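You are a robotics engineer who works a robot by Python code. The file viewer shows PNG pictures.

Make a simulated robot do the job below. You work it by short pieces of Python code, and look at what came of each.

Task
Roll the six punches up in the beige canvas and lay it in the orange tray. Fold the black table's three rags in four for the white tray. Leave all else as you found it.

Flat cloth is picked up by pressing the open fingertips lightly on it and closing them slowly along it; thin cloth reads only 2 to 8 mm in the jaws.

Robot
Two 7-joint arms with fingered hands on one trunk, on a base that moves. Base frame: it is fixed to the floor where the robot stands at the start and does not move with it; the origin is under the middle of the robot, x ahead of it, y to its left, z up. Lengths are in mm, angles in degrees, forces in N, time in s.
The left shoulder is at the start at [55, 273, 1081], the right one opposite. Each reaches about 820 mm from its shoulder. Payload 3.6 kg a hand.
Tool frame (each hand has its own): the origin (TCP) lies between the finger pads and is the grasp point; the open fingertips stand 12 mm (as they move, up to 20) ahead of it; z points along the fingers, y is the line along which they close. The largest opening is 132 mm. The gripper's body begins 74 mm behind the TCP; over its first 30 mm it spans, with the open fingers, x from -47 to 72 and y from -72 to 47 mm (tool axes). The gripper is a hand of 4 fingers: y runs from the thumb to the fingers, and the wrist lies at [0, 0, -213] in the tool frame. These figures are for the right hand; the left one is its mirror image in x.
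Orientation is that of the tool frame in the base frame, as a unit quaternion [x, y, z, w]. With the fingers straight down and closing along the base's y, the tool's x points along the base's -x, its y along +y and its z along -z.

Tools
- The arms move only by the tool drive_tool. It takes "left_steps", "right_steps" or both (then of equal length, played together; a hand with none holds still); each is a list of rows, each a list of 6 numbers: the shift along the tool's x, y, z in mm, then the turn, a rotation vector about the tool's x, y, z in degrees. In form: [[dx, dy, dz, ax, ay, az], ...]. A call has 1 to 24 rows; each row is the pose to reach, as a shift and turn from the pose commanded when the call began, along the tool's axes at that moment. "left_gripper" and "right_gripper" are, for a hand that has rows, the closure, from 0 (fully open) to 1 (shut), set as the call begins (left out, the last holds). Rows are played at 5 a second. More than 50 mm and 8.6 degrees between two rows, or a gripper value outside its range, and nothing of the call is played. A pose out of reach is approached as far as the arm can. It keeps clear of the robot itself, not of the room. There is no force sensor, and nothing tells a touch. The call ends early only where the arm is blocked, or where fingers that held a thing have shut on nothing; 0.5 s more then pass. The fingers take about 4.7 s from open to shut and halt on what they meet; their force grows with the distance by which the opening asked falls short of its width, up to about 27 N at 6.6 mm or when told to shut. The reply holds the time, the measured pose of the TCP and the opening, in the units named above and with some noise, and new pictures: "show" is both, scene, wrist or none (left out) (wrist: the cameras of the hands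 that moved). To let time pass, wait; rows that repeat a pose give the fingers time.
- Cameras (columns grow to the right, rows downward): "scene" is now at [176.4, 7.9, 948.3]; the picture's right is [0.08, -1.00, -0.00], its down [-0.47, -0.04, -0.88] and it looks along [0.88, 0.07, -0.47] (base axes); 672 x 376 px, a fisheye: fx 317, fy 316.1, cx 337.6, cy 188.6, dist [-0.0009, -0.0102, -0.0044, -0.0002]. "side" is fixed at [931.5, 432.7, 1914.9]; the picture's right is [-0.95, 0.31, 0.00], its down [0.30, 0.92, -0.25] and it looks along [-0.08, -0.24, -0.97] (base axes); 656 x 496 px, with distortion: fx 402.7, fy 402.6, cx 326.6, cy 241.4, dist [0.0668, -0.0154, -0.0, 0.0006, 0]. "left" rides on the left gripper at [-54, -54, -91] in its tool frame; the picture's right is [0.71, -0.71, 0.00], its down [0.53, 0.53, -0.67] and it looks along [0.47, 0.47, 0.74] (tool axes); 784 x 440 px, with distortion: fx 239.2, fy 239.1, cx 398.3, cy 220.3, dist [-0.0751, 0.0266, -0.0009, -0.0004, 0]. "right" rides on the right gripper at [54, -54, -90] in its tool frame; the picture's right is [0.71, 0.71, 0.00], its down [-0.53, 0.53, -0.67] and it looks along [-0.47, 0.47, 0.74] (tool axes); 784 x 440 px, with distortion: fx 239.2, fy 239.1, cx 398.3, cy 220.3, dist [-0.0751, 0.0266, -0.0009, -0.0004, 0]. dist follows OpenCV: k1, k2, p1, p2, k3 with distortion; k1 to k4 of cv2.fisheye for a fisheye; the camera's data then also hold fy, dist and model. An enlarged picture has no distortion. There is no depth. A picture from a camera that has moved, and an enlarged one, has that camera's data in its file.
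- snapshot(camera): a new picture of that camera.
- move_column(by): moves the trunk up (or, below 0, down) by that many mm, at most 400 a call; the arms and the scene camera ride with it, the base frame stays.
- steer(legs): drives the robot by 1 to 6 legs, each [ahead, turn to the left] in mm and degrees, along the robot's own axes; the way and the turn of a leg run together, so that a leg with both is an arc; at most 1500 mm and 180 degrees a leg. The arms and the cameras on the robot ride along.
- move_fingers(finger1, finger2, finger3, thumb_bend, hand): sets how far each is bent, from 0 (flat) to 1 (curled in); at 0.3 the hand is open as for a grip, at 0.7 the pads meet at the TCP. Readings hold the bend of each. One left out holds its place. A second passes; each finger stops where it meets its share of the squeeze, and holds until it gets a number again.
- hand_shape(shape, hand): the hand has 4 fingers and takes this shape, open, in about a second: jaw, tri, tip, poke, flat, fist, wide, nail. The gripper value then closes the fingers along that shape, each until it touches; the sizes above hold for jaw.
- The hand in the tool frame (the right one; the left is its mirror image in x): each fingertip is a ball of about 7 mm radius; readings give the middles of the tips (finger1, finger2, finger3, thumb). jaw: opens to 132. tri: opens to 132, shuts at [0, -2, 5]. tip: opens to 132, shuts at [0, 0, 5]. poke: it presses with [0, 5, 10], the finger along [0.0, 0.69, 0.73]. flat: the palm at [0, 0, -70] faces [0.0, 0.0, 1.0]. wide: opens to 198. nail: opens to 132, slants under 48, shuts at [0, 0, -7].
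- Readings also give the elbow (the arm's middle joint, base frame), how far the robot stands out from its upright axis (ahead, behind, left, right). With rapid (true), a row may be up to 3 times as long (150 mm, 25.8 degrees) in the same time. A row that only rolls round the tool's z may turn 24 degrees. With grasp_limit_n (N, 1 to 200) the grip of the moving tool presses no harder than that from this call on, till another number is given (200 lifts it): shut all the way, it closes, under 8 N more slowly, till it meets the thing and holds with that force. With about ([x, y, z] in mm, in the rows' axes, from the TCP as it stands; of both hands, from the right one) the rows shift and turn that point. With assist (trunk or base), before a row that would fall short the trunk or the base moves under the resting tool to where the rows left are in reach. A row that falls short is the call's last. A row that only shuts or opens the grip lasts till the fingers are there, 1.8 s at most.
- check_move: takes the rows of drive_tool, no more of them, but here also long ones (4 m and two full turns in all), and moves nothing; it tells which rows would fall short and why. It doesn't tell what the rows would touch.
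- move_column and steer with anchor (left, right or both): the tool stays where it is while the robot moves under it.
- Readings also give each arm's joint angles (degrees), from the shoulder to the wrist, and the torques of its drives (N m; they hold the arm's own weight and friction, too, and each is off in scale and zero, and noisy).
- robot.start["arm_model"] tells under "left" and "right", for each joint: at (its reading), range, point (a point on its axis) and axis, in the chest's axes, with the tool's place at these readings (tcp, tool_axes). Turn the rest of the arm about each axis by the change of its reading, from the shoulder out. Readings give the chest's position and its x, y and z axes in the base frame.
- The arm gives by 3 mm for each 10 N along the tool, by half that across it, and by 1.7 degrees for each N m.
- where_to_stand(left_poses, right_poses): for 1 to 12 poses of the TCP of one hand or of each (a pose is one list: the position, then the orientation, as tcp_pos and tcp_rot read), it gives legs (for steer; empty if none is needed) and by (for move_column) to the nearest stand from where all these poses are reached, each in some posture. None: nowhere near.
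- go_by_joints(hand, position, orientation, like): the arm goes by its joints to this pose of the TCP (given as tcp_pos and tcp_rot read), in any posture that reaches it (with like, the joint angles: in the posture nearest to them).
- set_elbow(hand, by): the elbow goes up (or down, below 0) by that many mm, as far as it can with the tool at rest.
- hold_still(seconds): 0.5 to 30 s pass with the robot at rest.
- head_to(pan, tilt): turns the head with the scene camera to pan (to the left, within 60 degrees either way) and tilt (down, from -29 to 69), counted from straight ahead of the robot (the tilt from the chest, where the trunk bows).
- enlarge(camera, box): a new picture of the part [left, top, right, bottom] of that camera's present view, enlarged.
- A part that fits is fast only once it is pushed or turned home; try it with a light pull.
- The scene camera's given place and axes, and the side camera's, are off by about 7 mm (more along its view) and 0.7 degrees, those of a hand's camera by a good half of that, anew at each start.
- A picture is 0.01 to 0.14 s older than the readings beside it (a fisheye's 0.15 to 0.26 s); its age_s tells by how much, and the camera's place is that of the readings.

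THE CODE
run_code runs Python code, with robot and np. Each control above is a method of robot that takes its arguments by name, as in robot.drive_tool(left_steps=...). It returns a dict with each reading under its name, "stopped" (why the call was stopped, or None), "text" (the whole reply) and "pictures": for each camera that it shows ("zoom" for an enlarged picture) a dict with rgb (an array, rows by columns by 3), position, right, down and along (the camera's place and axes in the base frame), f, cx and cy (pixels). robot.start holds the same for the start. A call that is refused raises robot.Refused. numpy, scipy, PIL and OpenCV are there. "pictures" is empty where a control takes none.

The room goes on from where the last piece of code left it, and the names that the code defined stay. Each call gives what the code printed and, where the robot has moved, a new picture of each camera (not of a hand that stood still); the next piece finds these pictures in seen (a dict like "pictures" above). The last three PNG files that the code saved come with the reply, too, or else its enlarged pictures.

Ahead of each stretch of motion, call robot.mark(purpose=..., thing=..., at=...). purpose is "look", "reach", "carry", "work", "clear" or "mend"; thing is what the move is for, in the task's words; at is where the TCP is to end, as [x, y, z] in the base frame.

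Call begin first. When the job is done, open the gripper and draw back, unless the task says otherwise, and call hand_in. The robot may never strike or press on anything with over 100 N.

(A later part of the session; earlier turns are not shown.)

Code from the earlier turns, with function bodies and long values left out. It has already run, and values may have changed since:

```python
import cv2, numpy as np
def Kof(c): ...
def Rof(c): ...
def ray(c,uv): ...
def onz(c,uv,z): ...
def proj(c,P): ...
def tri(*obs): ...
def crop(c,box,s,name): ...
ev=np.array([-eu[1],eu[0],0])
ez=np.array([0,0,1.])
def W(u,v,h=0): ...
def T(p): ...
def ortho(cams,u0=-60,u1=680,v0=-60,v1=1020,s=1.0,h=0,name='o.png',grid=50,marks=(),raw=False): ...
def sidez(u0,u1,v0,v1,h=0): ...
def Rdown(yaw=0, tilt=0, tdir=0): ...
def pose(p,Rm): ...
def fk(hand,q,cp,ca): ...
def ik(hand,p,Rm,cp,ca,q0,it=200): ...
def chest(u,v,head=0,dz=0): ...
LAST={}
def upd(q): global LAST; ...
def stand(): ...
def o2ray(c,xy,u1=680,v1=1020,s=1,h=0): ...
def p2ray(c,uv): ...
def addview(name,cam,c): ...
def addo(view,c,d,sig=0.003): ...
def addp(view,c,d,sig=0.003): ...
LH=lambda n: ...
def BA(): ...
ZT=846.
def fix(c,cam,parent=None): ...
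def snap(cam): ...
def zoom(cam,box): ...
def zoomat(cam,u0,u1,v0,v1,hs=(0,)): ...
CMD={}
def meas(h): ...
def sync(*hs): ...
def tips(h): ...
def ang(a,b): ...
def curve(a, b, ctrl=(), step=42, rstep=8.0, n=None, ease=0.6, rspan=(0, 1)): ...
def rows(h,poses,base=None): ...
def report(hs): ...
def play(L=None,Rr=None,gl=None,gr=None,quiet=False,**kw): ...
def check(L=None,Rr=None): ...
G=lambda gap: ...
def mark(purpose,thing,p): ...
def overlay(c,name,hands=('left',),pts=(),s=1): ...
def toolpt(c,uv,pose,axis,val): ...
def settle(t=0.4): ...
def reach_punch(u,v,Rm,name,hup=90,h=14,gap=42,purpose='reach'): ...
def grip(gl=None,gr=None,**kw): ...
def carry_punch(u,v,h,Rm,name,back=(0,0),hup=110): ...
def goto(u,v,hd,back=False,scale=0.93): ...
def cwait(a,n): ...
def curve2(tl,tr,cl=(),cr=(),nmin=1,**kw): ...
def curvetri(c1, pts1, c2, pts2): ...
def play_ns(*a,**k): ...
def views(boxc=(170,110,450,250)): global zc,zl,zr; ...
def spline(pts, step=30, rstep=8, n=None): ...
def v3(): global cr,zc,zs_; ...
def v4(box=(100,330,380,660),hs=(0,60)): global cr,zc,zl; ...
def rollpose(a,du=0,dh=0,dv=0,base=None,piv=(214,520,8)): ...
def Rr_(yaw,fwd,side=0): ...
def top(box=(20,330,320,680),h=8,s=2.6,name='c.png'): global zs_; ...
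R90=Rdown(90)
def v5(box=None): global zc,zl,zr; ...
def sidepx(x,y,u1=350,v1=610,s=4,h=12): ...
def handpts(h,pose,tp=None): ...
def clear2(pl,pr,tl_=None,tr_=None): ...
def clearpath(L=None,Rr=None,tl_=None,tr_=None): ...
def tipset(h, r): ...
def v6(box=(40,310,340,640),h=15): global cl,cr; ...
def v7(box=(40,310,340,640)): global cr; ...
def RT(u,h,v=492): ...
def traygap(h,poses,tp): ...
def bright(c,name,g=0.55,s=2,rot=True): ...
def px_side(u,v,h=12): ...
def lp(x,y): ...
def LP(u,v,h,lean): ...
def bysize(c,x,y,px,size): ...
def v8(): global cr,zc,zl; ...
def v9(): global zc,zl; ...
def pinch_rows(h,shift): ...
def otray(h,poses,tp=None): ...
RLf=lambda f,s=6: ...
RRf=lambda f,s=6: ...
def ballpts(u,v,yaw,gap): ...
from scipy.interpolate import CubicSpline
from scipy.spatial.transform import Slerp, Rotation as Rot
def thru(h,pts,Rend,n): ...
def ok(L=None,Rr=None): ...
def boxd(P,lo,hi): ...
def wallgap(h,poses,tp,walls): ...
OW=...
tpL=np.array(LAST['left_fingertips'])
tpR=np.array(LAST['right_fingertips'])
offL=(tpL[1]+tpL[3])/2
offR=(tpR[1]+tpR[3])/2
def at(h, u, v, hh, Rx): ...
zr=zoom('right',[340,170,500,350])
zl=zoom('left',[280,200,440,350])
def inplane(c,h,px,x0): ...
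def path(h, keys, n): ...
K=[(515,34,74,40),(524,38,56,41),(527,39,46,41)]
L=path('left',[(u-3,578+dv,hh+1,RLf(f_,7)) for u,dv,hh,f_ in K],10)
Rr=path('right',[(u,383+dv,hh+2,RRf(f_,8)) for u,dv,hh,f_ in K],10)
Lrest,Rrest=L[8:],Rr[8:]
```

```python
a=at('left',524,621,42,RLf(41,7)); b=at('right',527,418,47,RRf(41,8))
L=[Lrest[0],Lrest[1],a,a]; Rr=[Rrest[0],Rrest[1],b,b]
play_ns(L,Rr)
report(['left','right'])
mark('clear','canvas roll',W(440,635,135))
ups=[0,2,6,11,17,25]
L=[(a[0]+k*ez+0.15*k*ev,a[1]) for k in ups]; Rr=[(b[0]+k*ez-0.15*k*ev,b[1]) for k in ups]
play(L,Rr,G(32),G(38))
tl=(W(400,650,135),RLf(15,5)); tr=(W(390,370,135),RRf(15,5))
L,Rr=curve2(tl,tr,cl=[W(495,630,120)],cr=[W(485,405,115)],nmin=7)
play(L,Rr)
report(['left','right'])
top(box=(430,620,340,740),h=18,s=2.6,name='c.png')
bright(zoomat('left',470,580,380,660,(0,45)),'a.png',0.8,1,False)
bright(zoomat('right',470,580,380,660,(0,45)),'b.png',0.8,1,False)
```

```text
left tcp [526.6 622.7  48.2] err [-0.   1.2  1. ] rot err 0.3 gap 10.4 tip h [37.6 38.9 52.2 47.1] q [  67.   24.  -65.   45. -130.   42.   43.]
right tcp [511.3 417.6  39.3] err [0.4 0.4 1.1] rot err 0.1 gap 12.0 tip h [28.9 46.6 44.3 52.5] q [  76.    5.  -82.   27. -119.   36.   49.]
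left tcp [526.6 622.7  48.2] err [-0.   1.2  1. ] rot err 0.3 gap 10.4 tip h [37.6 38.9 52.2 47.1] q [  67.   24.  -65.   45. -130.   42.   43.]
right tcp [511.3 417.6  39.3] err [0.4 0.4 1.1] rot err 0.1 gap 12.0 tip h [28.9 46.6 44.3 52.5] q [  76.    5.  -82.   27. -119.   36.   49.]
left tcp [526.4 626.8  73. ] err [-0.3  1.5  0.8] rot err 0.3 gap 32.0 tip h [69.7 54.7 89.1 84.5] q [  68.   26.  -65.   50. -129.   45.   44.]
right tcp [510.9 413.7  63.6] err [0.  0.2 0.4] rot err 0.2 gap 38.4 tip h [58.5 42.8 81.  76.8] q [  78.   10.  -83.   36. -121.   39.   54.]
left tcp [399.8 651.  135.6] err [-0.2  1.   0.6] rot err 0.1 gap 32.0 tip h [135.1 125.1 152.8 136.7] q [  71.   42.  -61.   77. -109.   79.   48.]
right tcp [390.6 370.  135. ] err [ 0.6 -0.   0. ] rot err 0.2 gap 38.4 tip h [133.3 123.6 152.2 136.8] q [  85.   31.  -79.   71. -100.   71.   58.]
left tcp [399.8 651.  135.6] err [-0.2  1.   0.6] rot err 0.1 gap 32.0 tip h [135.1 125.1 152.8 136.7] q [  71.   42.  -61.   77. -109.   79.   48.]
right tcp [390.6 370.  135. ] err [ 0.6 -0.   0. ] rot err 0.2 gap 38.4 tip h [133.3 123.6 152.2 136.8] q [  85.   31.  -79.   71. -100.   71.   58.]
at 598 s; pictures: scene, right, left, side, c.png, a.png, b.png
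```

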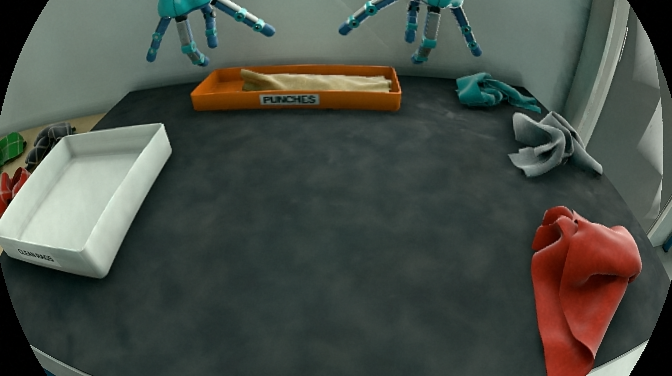

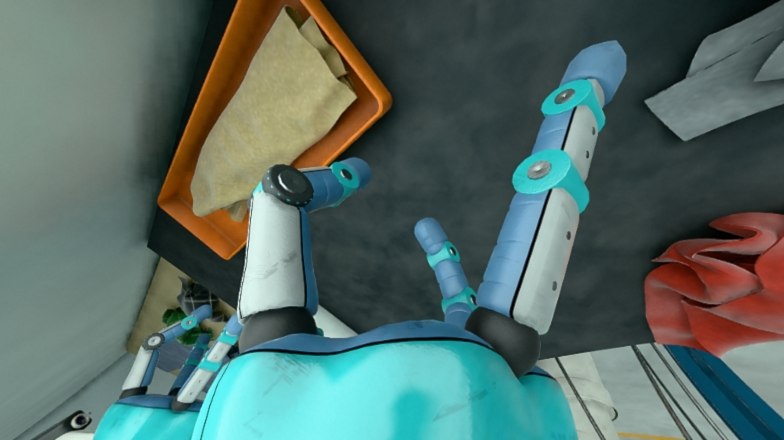

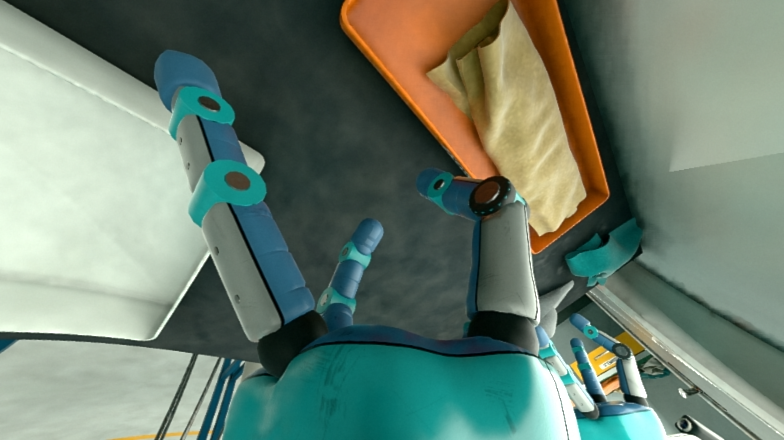

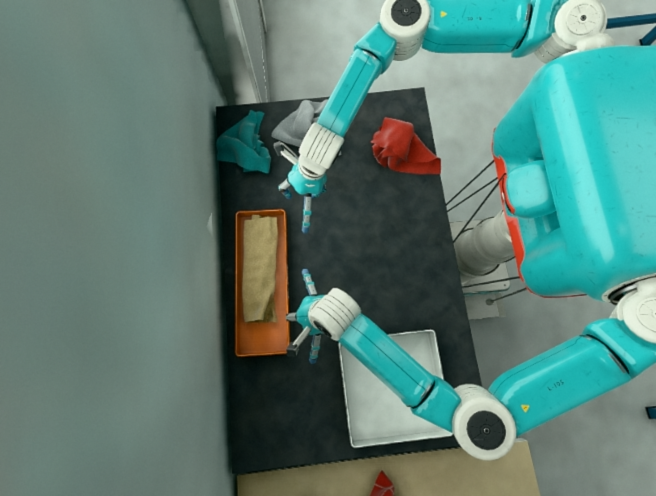

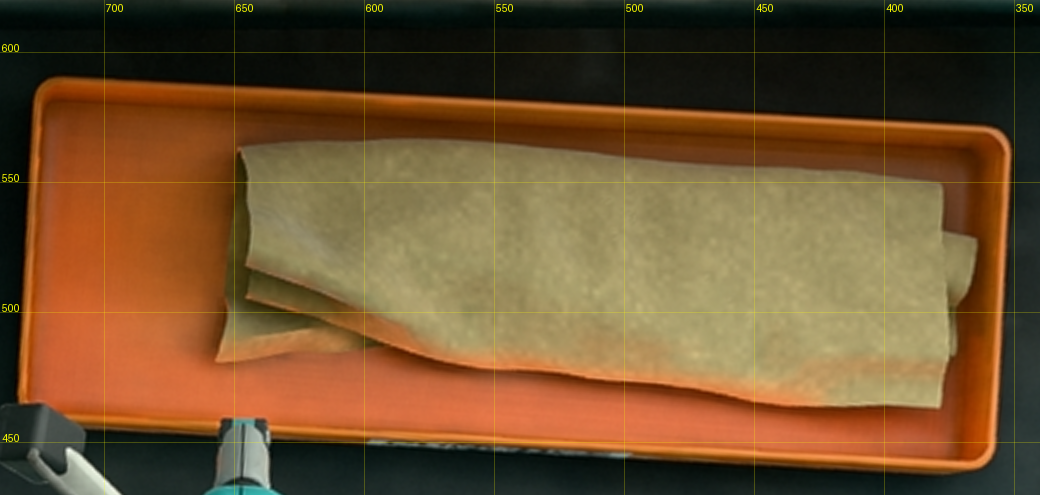

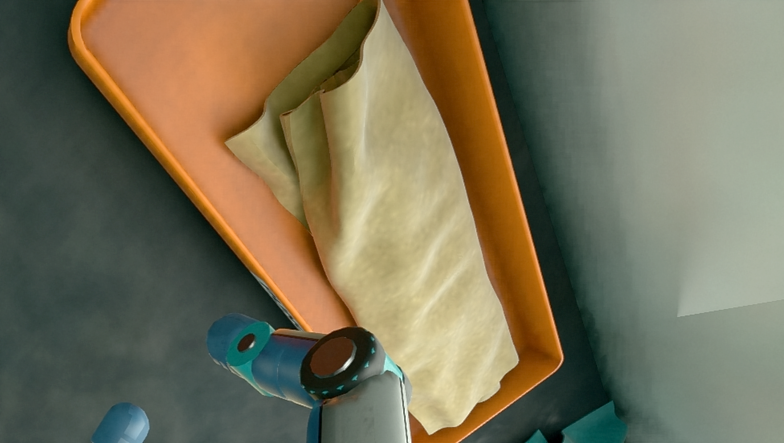

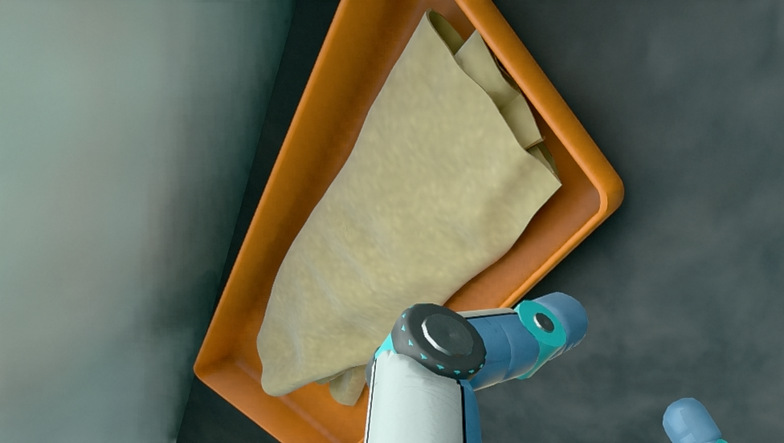

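```python
bright(zoom('left',[415,0,535,130]),'a.png',0.7,1,False)
top(box=(-30,630,-20,400),h=15,s=1.7,name='c.png')
bright(zoomat('scene',450,570,350,680,(0,50)),'b.png',0.9,1,False)
```

```text
at 598 s; pictures: a.png, c.png, b.png
```

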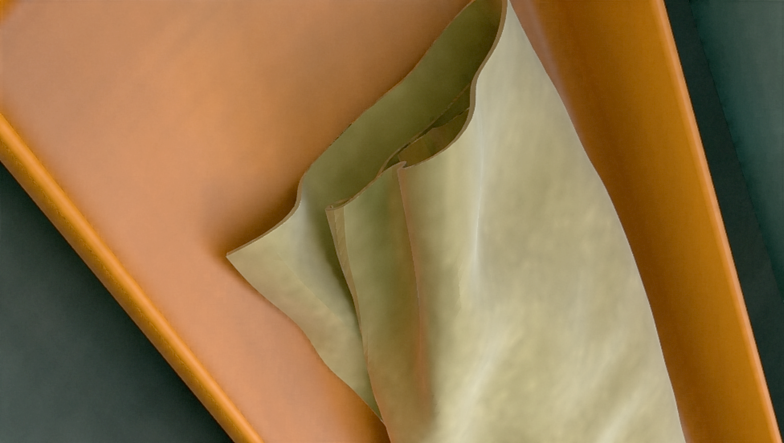

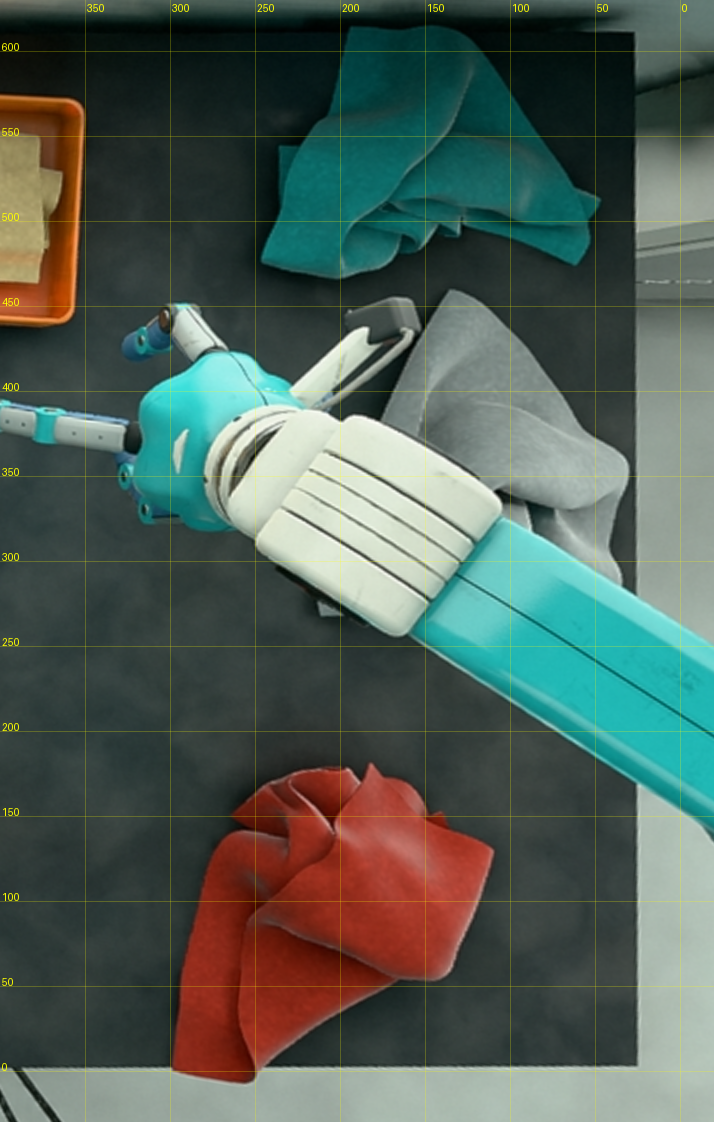

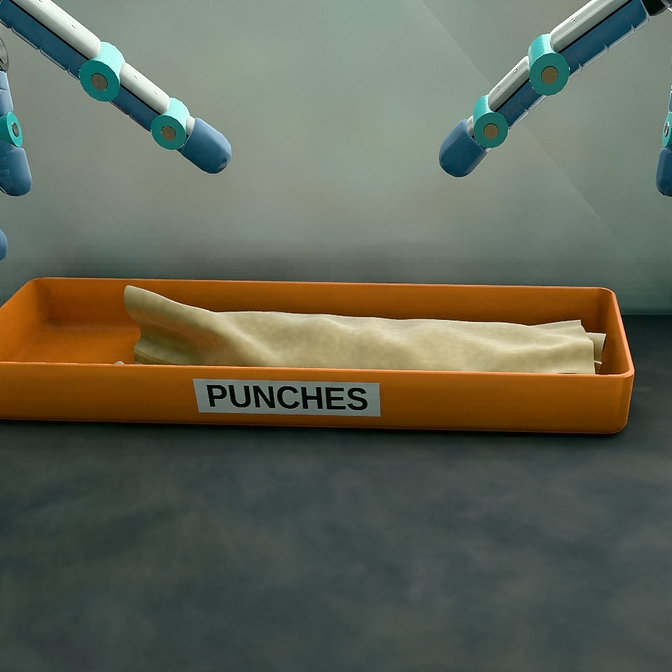

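```python
top(box=(-30,210,80,320),h=15,s=4,name='c.png')
zs=zoomat('scene',-10,185,100,305,(0,50)); bright(zs,'b.png',0.8,1,False)
zr=zoom('right',[620,190,784,370]); bright(zr,'a.png',0.8,1,False)
```

```text
at 598 s; pictures: c.png, b.png, a.png
```

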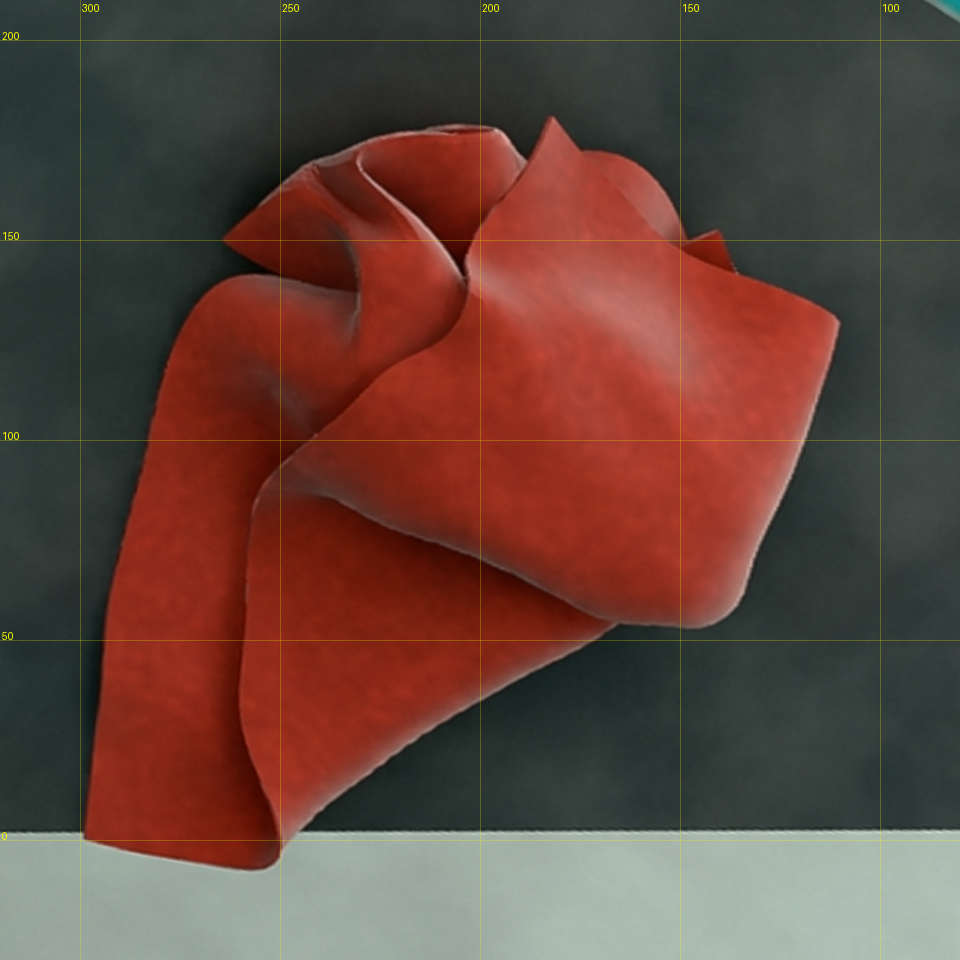

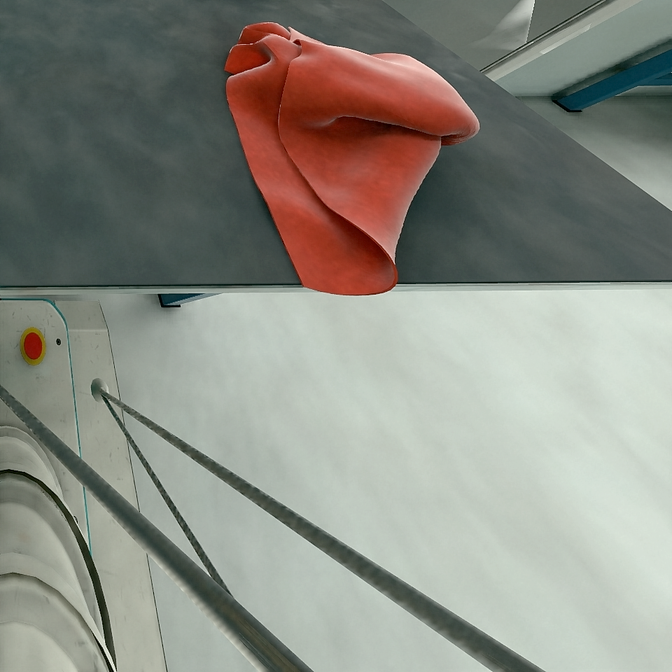

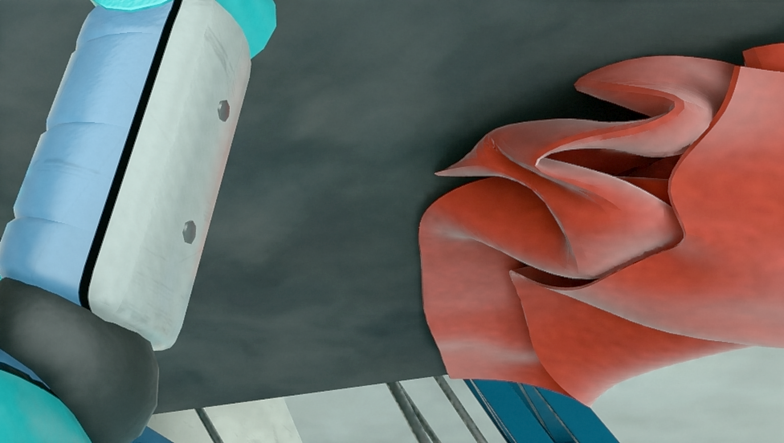

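```python
print(stand())
for yaw in (90,60,45,30,0,135,180):
  for tilt,td in ((0,0),(8,-90),(15,180)):
    tgt=(W(25,282,16),Rdown(yaw,tilt,td))
    P=curve(CMD['left'],tgt,ctrl=[W(150,400,120),W(40,290,70)],n=24)
    try: t=ok(P,None)
    except Exception as e: t=str(e)
    print(yaw,tilt,td,'OK' if t.startswith('every') else t[:200].replace('\n',' '))
```

```text
(np.float64(-194.53005283328636), np.float64(465.7975510290697), -0.5)
90 0 0 left hand would fall short: row 21, 22, 23, 24 (row 21: the arm would meet the robot's body; short by 19.0 mm and 1.0 degrees; no clear posture reaches the last pose from here; it does with the tool t
90 8 -90 left hand would fall short: row 22, 23, 24 (row 22: the arm would meet the robot's body; short by 7.0 mm and 0.0 degrees; the last pose is in reach with the trunk moved by -450.0 mm; with assist the r
90 15 180 left hand would fall short: row 21, 22, 23, 24 (row 21: the arm would meet the robot's body; short by 13.0 mm and 1.0 degrees; the last pose is in reach with the trunk moved by -400.0 mm; with assist 
60 0 0 left hand would fall short: row 21, 22, 23, 24 (row 21: the arm would meet the robot's body; short by 13.0 mm and 1.0 degrees; the last pose is in reach with the trunk moved by -400.0 mm; with assist 
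60 8 -90 left hand would fall short: row 23, 24 (row 23: the arm would meet the robot's body; short by 22.0 mm and 1.0 degrees; the last pose is in reach with the trunk moved by -450.0 mm; with assist the robo
60 15 180 left hand would fall short: row 21, 22, 23, 24 (row 21: the arm would meet the robot's body; short by 7.0 mm and 1.0 degrees; the last pose is in reach with the trunk moved by -400.0 mm; with assist t
45 0 0 left hand would fall short: row 21, 22, 23, 24 (row 21: the arm would meet the robot's body; short by 12.0 mm and 1.0 degrees; the last pose is in reach with the trunk moved by -400.0 mm; with assist 
45 8 -90 left hand would fall short: row 23, 24 (row 23: the arm would meet the robot's body; short by 21.0 mm and 2.0 degrees; the last pose is in reach with the trunk moved by -400.0 mm; with assist the robo
45 15 180 left hand would fall short: row 21, 22, 23, 24 (row 21: the arm would meet the robot's body; short by 4.0 mm and 0.0 degrees; the last pose is in reach with the trunk moved by -400.0 mm; with assist t
30 0 0 left hand would fall short: row 21, 22, 23, 24 (row 21: the arm would meet the robot's body; short by 11.0 mm and 1.0 degrees; the last pose is in reach with the trunk moved by -400.0 mm; with assist 
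30 8 -90 left hand would fall short: row 23, 24 (row 23: the arm would meet the robot's body; short by 19.0 mm and 2.0 degrees; the last pose is in reach with the trunk moved by -300.0 mm; with assist the robo
30 15 180 left hand would fall short: row 22, 23, 24 (row 22: the arm would meet the robot's body; short by 22.0 mm and 3.0 degrees; no clear posture reaches the last pose from here; it does with the tool turne
0 0 0 left hand would fall short: row 21, 22, 23, 24 (row 21: the arm would meet the robot's body; short by 8.0 mm and 1.0 degrees; no clear posture reaches the last pose from here; it does with the tool tu
0 8 -90 left hand would fall short: row 23, 24 (row 23: the arm would meet the robot's body; short by 18.0 mm and 3.0 degrees; the last pose is in reach with the trunk moved by -450.0 mm; with assist the robo
0 15 180 left hand would fall short: row 22, 23, 24 (row 22: the arm would meet the robot's body; short by 18.0 mm and 3.0 degrees; the last pose is in reach with the trunk moved by -400.0 mm; with assist the 
135 0 0 left hand would fall short: row 20, 21, 22, 23, 24 (row 20: the arm would meet the robot's body; short by 6.0 mm and 0.0 degrees; no clear posture reaches the last pose from here; it does with the too
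135 8 -90 left hand would fall short: row 22, 23, 24 (row 22: the arm would meet the robot's body; short by 16.0 mm and 1.0 degrees; the last pose is in reach with the trunk moved by -450.0 mm; with assist the 
135 15 180 left hand would fall short: row 20, 21, 22, 23, 24 (row 20: the arm would meet the robot's body; short by 6.0 mm and 1.0 degrees; no clear posture reaches the last pose from here; it does with the too
180 0 0 left hand would fall short: row 20, 21, 22, 23, 24 (row 20: the arm would meet the robot's body; short by 18.0 mm and 3.0 degrees; no clear posture reaches the last pose from here; it does with the to
180 8 -90 left hand would fall short: row 20, 21, 22, 23, 24 (row 20: the arm would meet the robot's body; short by 3.0 mm and 0.0 degrees; the last pose is in reach with the trunk moved by -450.0 mm; with assi
180 15 180 left hand would fall short: row 20, 21, 22, 23, 24 (row 20: the arm would meet the robot's body; short by 10.0 mm and 2.0 degrees; no clear posture reaches the last pose from here; it does with the to
at 598 s; pictures: scene, side
```

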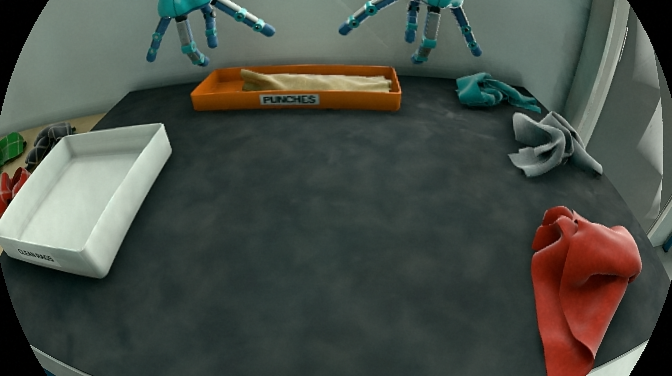

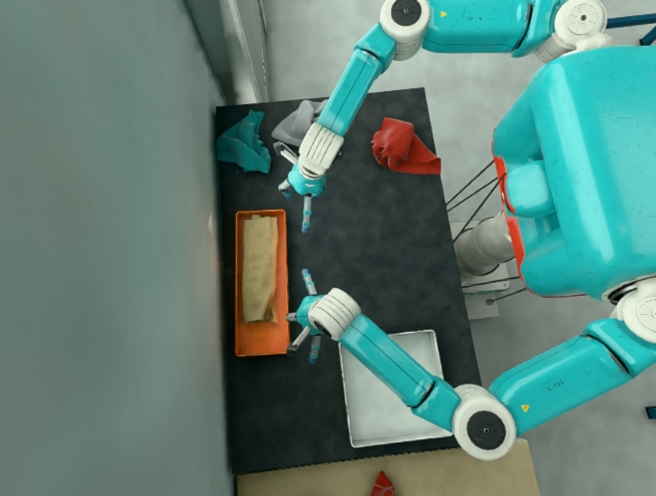

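```python
zside=zoomat('side',-10,190,100,305,(0,40)); bright(zside,'c.png',0.8,1,False)
zs2=zoomat('scene',110,190,130,270,(10,50)); bright(zs2,'b.png',0.8,1,False)
zr2=zoom('right',[700,170,784,290]); bright(zr2,'a.png',0.8,1,False)
```

```text
at 598 s; pictures: c.png, b.png, a.png
```

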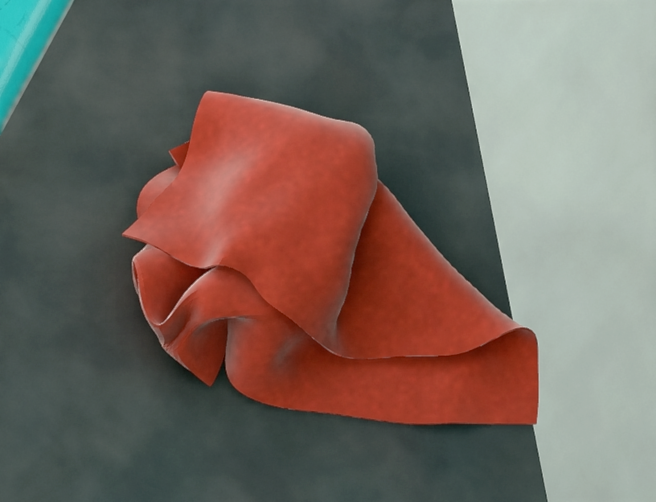

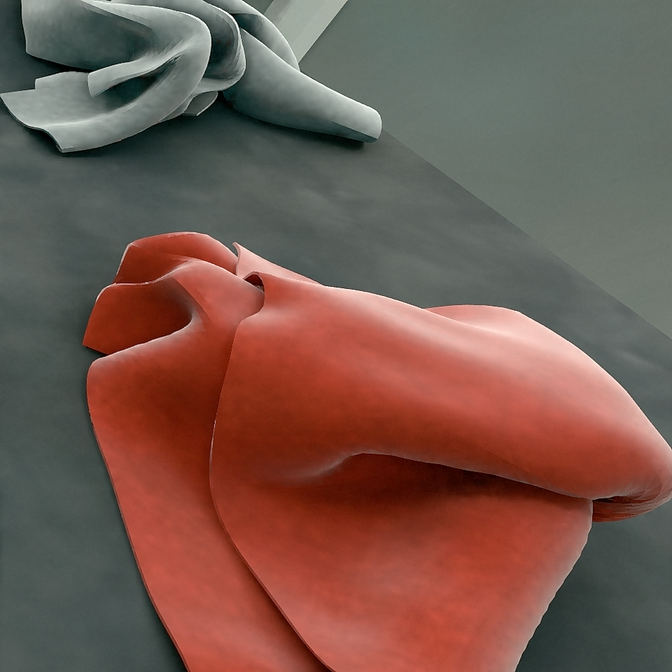

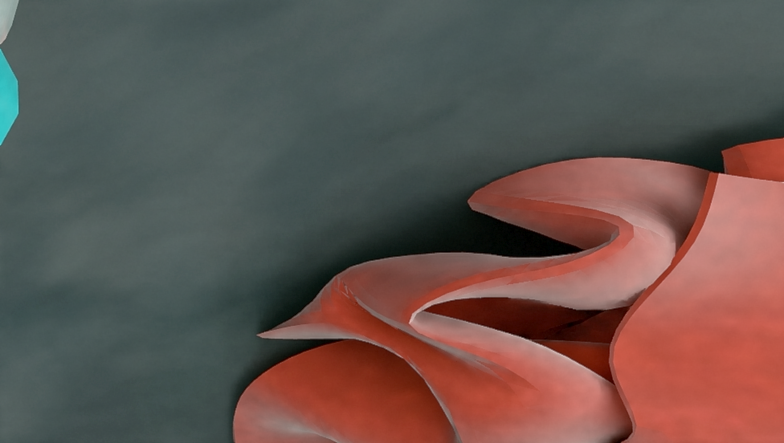

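```python
def tri3(*obs):
    A=np.zeros((3,3)); b=np.zeros(3); rs=[]
    for c,px in obs:
        o=np.array(c['position'],float); d=np.array(c['along'])+np.array(c['right'])*(px[0]-c['cx'])/c['f']+np.array(c['down'])*(px[1]-c['cy'])/c['f']; d/=np.linalg.norm(d)
        M=np.eye(3)-np.outer(d,d); A+=M; b+=M@o; rs.append((o,M))
    p=np.linalg.solve(A,b); return np.round(T(p),1),[round(float(np.linalg.norm(M@(p-o))),1) for o,M in rs]
print('K2',tri3((zside,(122,235)),(zs2,(234,244)),(zr2,(712,172))),tri3((zside,(122,235)),(zr2,(712,172))))
print('edge bump',tri3((zside,(205,268)),(zs2,(255,273)),(zr2,(613,360))))
print('tip',tri3((zside,(213,386)),(zs2,(83,342)),(zr2,(258,336))))
print('K1',[np.round(T(onz(zside,(537,423),ZT+2)),1)],np.round(T(onz(zs,(303,287),ZT+2)),1))
```

```text
K2 (array([180.8, 189.5,  24.1]), [2.8, 2.0, 3.4]) (array([183.5, 192. ,  27.3]), [2.6, 2.6])
edge bump (array([149. , 217. ,  40.4]), [0.7, 4.3, 4.6])
tip (array([146.1, 261.9,   4.5]), [1.8, 2.2, 3.7])
K1 [array([ -4.7, 293.6,   2. ])] [ -5.  293.8   2. ]
at 598 s; pictures: none, as the robot has not moved
```

```python
mark('reach','red rag (two corners)',W(12,272,60))
q=robot.steer(legs=[[0,-21]]); upd(q); sync('left','right')
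print(stand(),q['stopped'])
report(['left','right'])
for yaw in (90,):
  for tilt,td in ((0,0),(6,-90)):
    tgt=(W(12,272,14),Rdown(yaw,tilt,td))
    P=curve(CMD['left'],tgt,ctrl=[W(60,300,110)],n=20)
    t=ok(P,None); print(yaw,tilt,td,'OK' if t.startswith('every') else t[:260].replace('\n',' '))
```

```text
(np.float64(-198.5813885390108), np.float64(482.1127794675417), -21.300000000000004) None
left tcp [430.8 448.1 135.8] err [0. 0. 0.] rot err 0.0 gap 32.0 tip h [135.3 125.3 153.  136.9] q [  71.   41.  -61.   77. -109.   79.   48.]
right tcp [323.3 188.1 135.3] err [0. 0. 0.] rot err 0.0 gap 38.4 tip h [133.9 123.9 152.3 137.1] q [  85.   31.  -79.   72. -100.   71.   58.]
90 0 0 OK
90 6 -90 OK
at 600 s; pictures: scene, right, left, side
```

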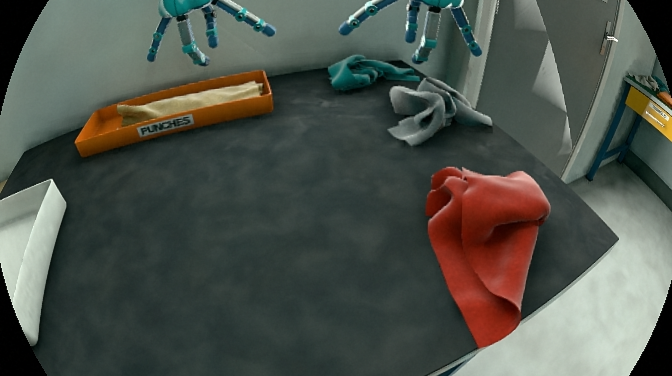

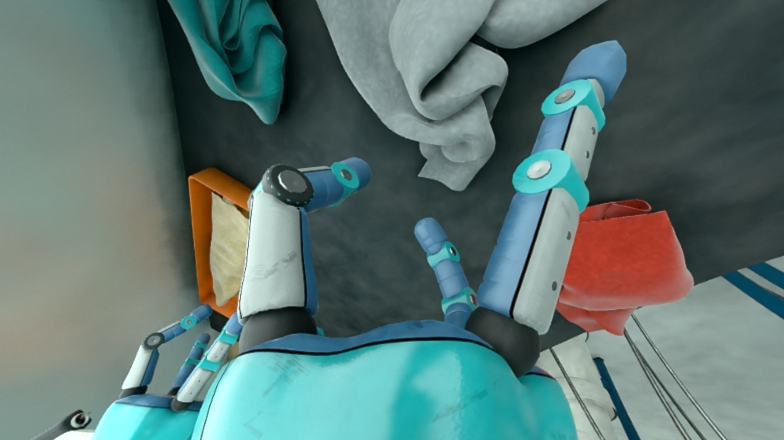

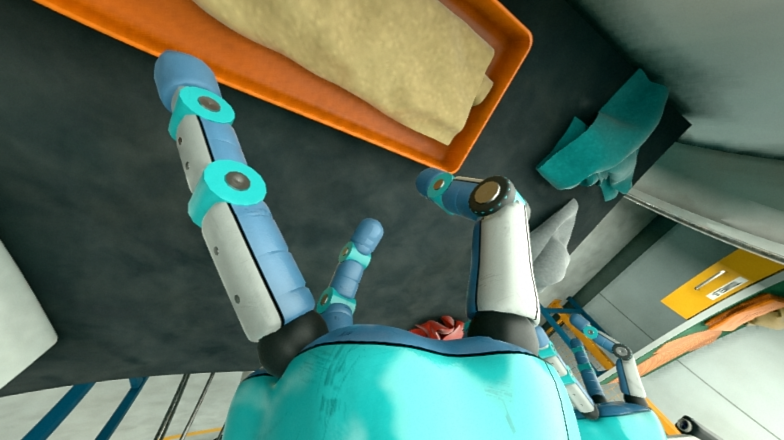

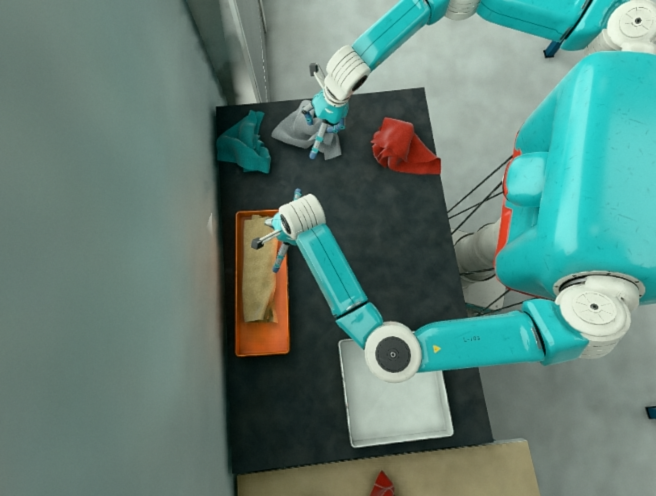

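```python
grey_r1=zoom('right',[300,0,620,200]); bright(grey_r1,'g.png',1.0,1,False)
tl=(W(22,280,62),R90); tr=(W(190,178,85),R90)
mark('reach','red rag (two corners)',tl[0])
L,Rr=curve2(tl,tr,cl=[W(120,350,125)],cr=[W(230,178,125)],nmin=10)
print(clearpath(L,Rr)); print(ok(L,Rr)[:100])
play(L,Rr,G(34),G(34))
report(['left','right'])
cl=snap('left'); cr=snap('right')
ortho([cl],-40,90,220,340,7,6,'a.png',10)
zr3=zoom('right',[300,110,500,300]); bright(zr3,'b.png',0.8,1,False)
```

```text
[59, 44, 33, 30, 38, 52, 64, 62, 67, 76, 83, 87]
every row is in reach
left fingertips at the last pose, as now bent (base frame): [[518.0, 171.0, 91
left tcp [ 21.7 280.1  61.3] err [-0.3  0.1 -0.7] rot err 0.5 gap 34.0 tip h [69.1 56.1 71.  56.8] q [  70.   -3.  -73.   90. -115.   96.  124.]
right tcp [189.7 179.   84.9] err [-0.3  1.  -0.1] rot err 0.2 gap 32.8 tip h [93.8 80.1 94.8 80.6] q [ 79.  42. -82.  94. -94.  77.  47.]
left tcp [ 21.7 280.1  61.3] err [-0.3  0.1 -0.7] rot err 0.5 gap 34.0 tip h [69.1 56.1 71.  56.8] q [  70.   -3.  -73.   90. -115.   96.  124.]
right tcp [189.7 179.   84.9] err [-0.3  1.  -0.1] rot err 0.2 gap 32.8 tip h [93.8 80.1 94.8 80.6] q [ 79.  42. -82.  94. -94.  77.  47.]
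at 603 s; pictures: scene, right, left, side, g.png, a.png, b.png
```

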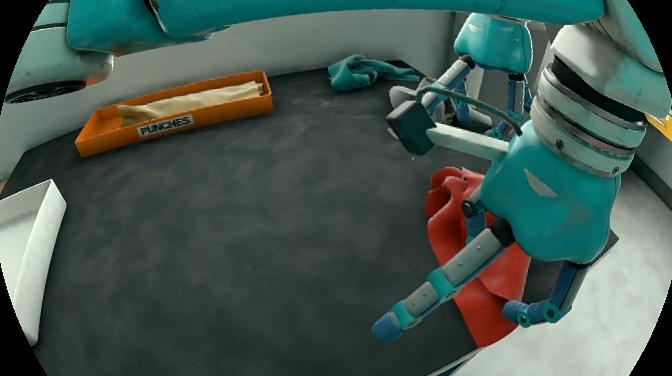

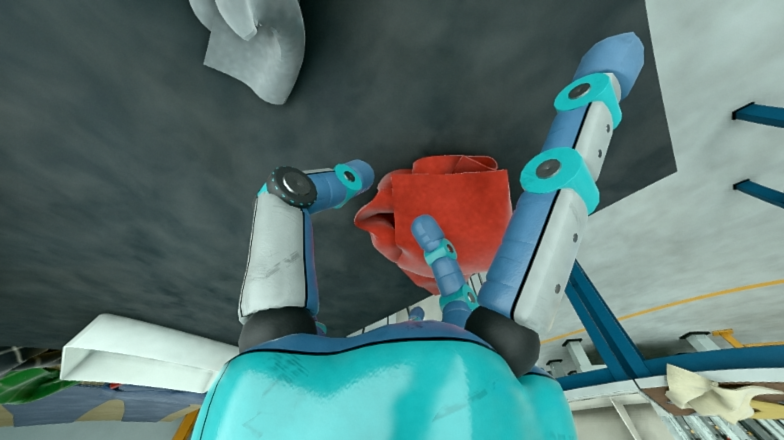

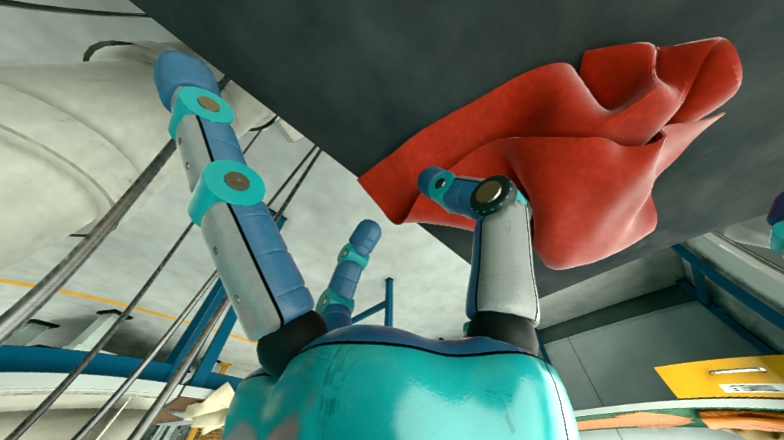

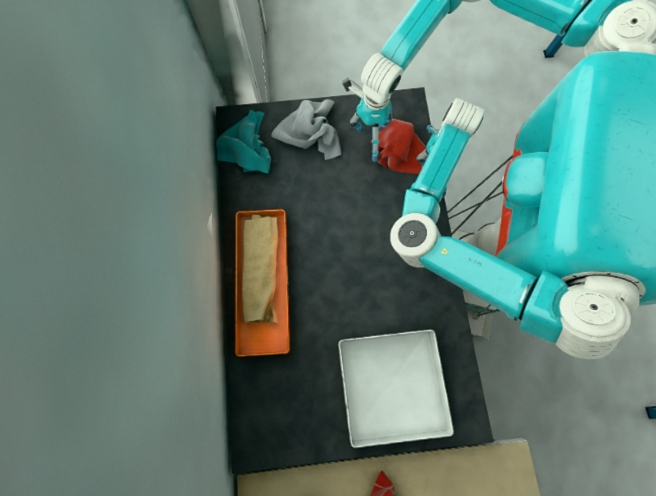

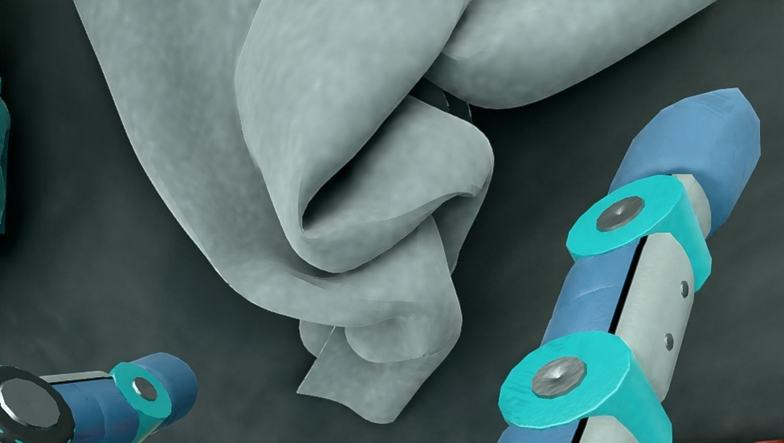

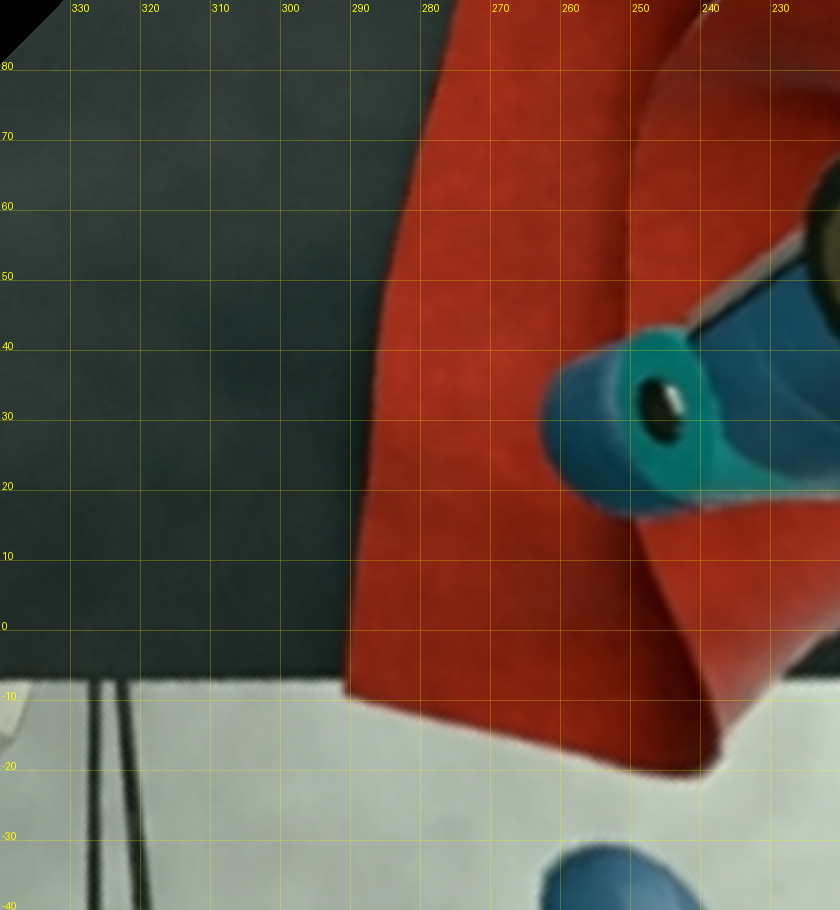

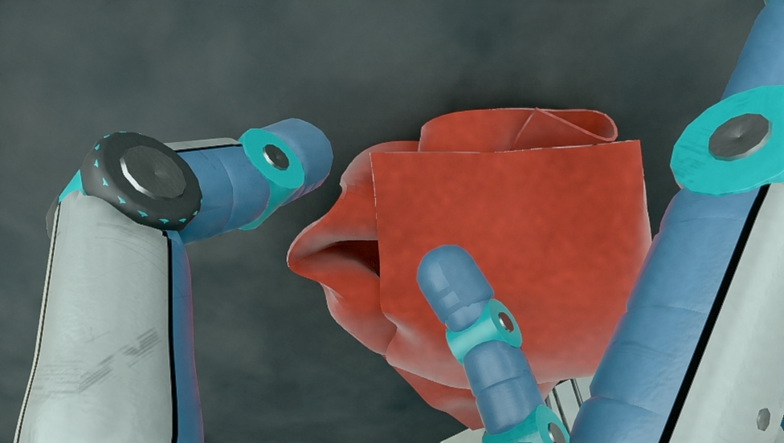

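```python
zl3=zoom('left',[620,20,770,200]); bright(zl3,'a.png',0.7,1,False)
print(tri3((zr3,(371,152)),(zr2,(712,172))),tri3((zr3,(371,152)),(zside,(122,235))))
ortho([cr],120,220,120,250,7,28,'b.png',10)
```

```text
(array([183.1, 193.2,  24.6]), [1.1, 1.1]) (array([184.8, 190.3,  29. ]), [1.1, 1.1])
at 603 s; pictures: a.png, b.png
```

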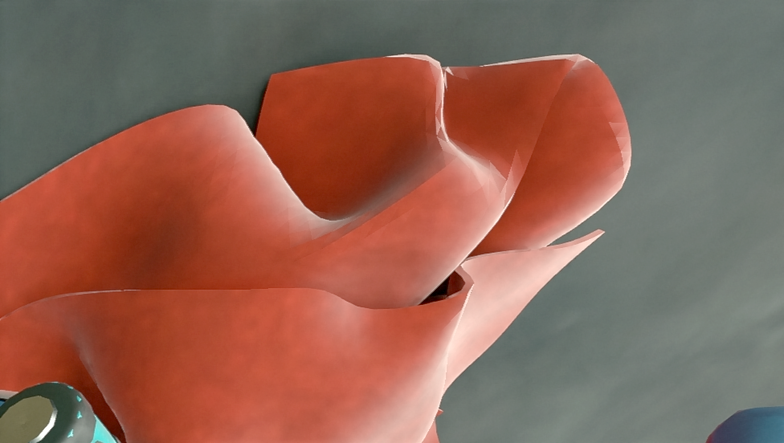

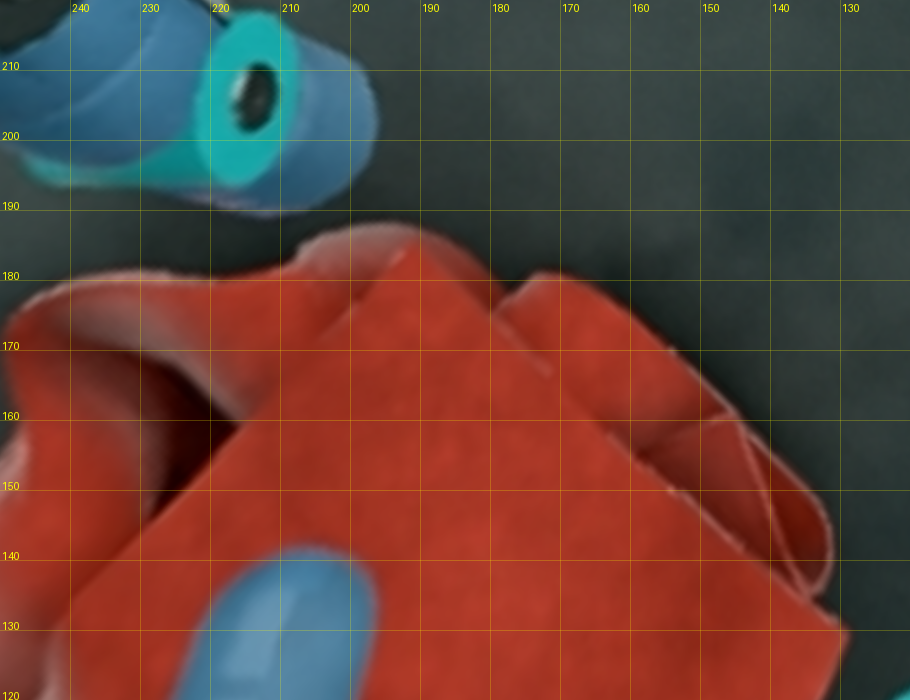

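```python
pl=W(15,271,14.0)
mark('reach','red rag (two corners)',pl)
s0=W(172,189,36); s1=W(217,189,20)
L=curve(CMD['left'],(pl,R90),ctrl=[W(15,271,45)],n=7); L+=[L[-1]]*7
Rr=curve(CMD['right'],(s0,R90),ctrl=[W(172,189,70)],n=7)
Rr+=[(W(172+45*t,189,36-16*t*t),R90) for t in np.linspace(0,1,8)[1:]]
print(clearpath(L,Rr))
play(L,Rr,G(31),G(36))
report(['left','right'])
bright(zoom('right',[270,100,500,300]),'b.png',0.8,1,False)
bright(zoom('left',[330,130,560,290]),'a.png',0.8,1,False)
bright(zoomat('scene',140,260,140,240,(0,45)),'c.png',0.8,1,False)
```

```text
[82, 78, 74, 71, 69, 68, 68, 74, 79, 85, 90, 96, 102, 108]
left tcp [ 15.2 270.8  18. ] err [ 0.2 -0.2  4. ] rot err 0.2 gap 31.2 tip h [25.9 13.2 21.9 13.1] q [  67.   -6.  -77.   83. -118.   91.  121.]
right tcp [217.1 189.1  20. ] err [0.1 0.1 0. ] rot err 0.4 gap 35.2 tip h [28.8 14.8 30.  14.5] q [ 74.  33. -84.  81. -98.  73.  42.]
left tcp [ 15.2 270.8  18. ] err [ 0.2 -0.2  4. ] rot err 0.2 gap 31.2 tip h [25.9 13.2 21.9 13.1] q [  67.   -6.  -77.   83. -118.   91.  121.]
right tcp [217.1 189.1  20. ] err [0.1 0.1 0. ] rot err 0.4 gap 35.2 tip h [28.8 14.8 30.  14.5] q [ 74.  33. -84.  81. -98.  73.  42.]
at 607 s; pictures: scene, right, left, side, b.png, a.png, c.png
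```

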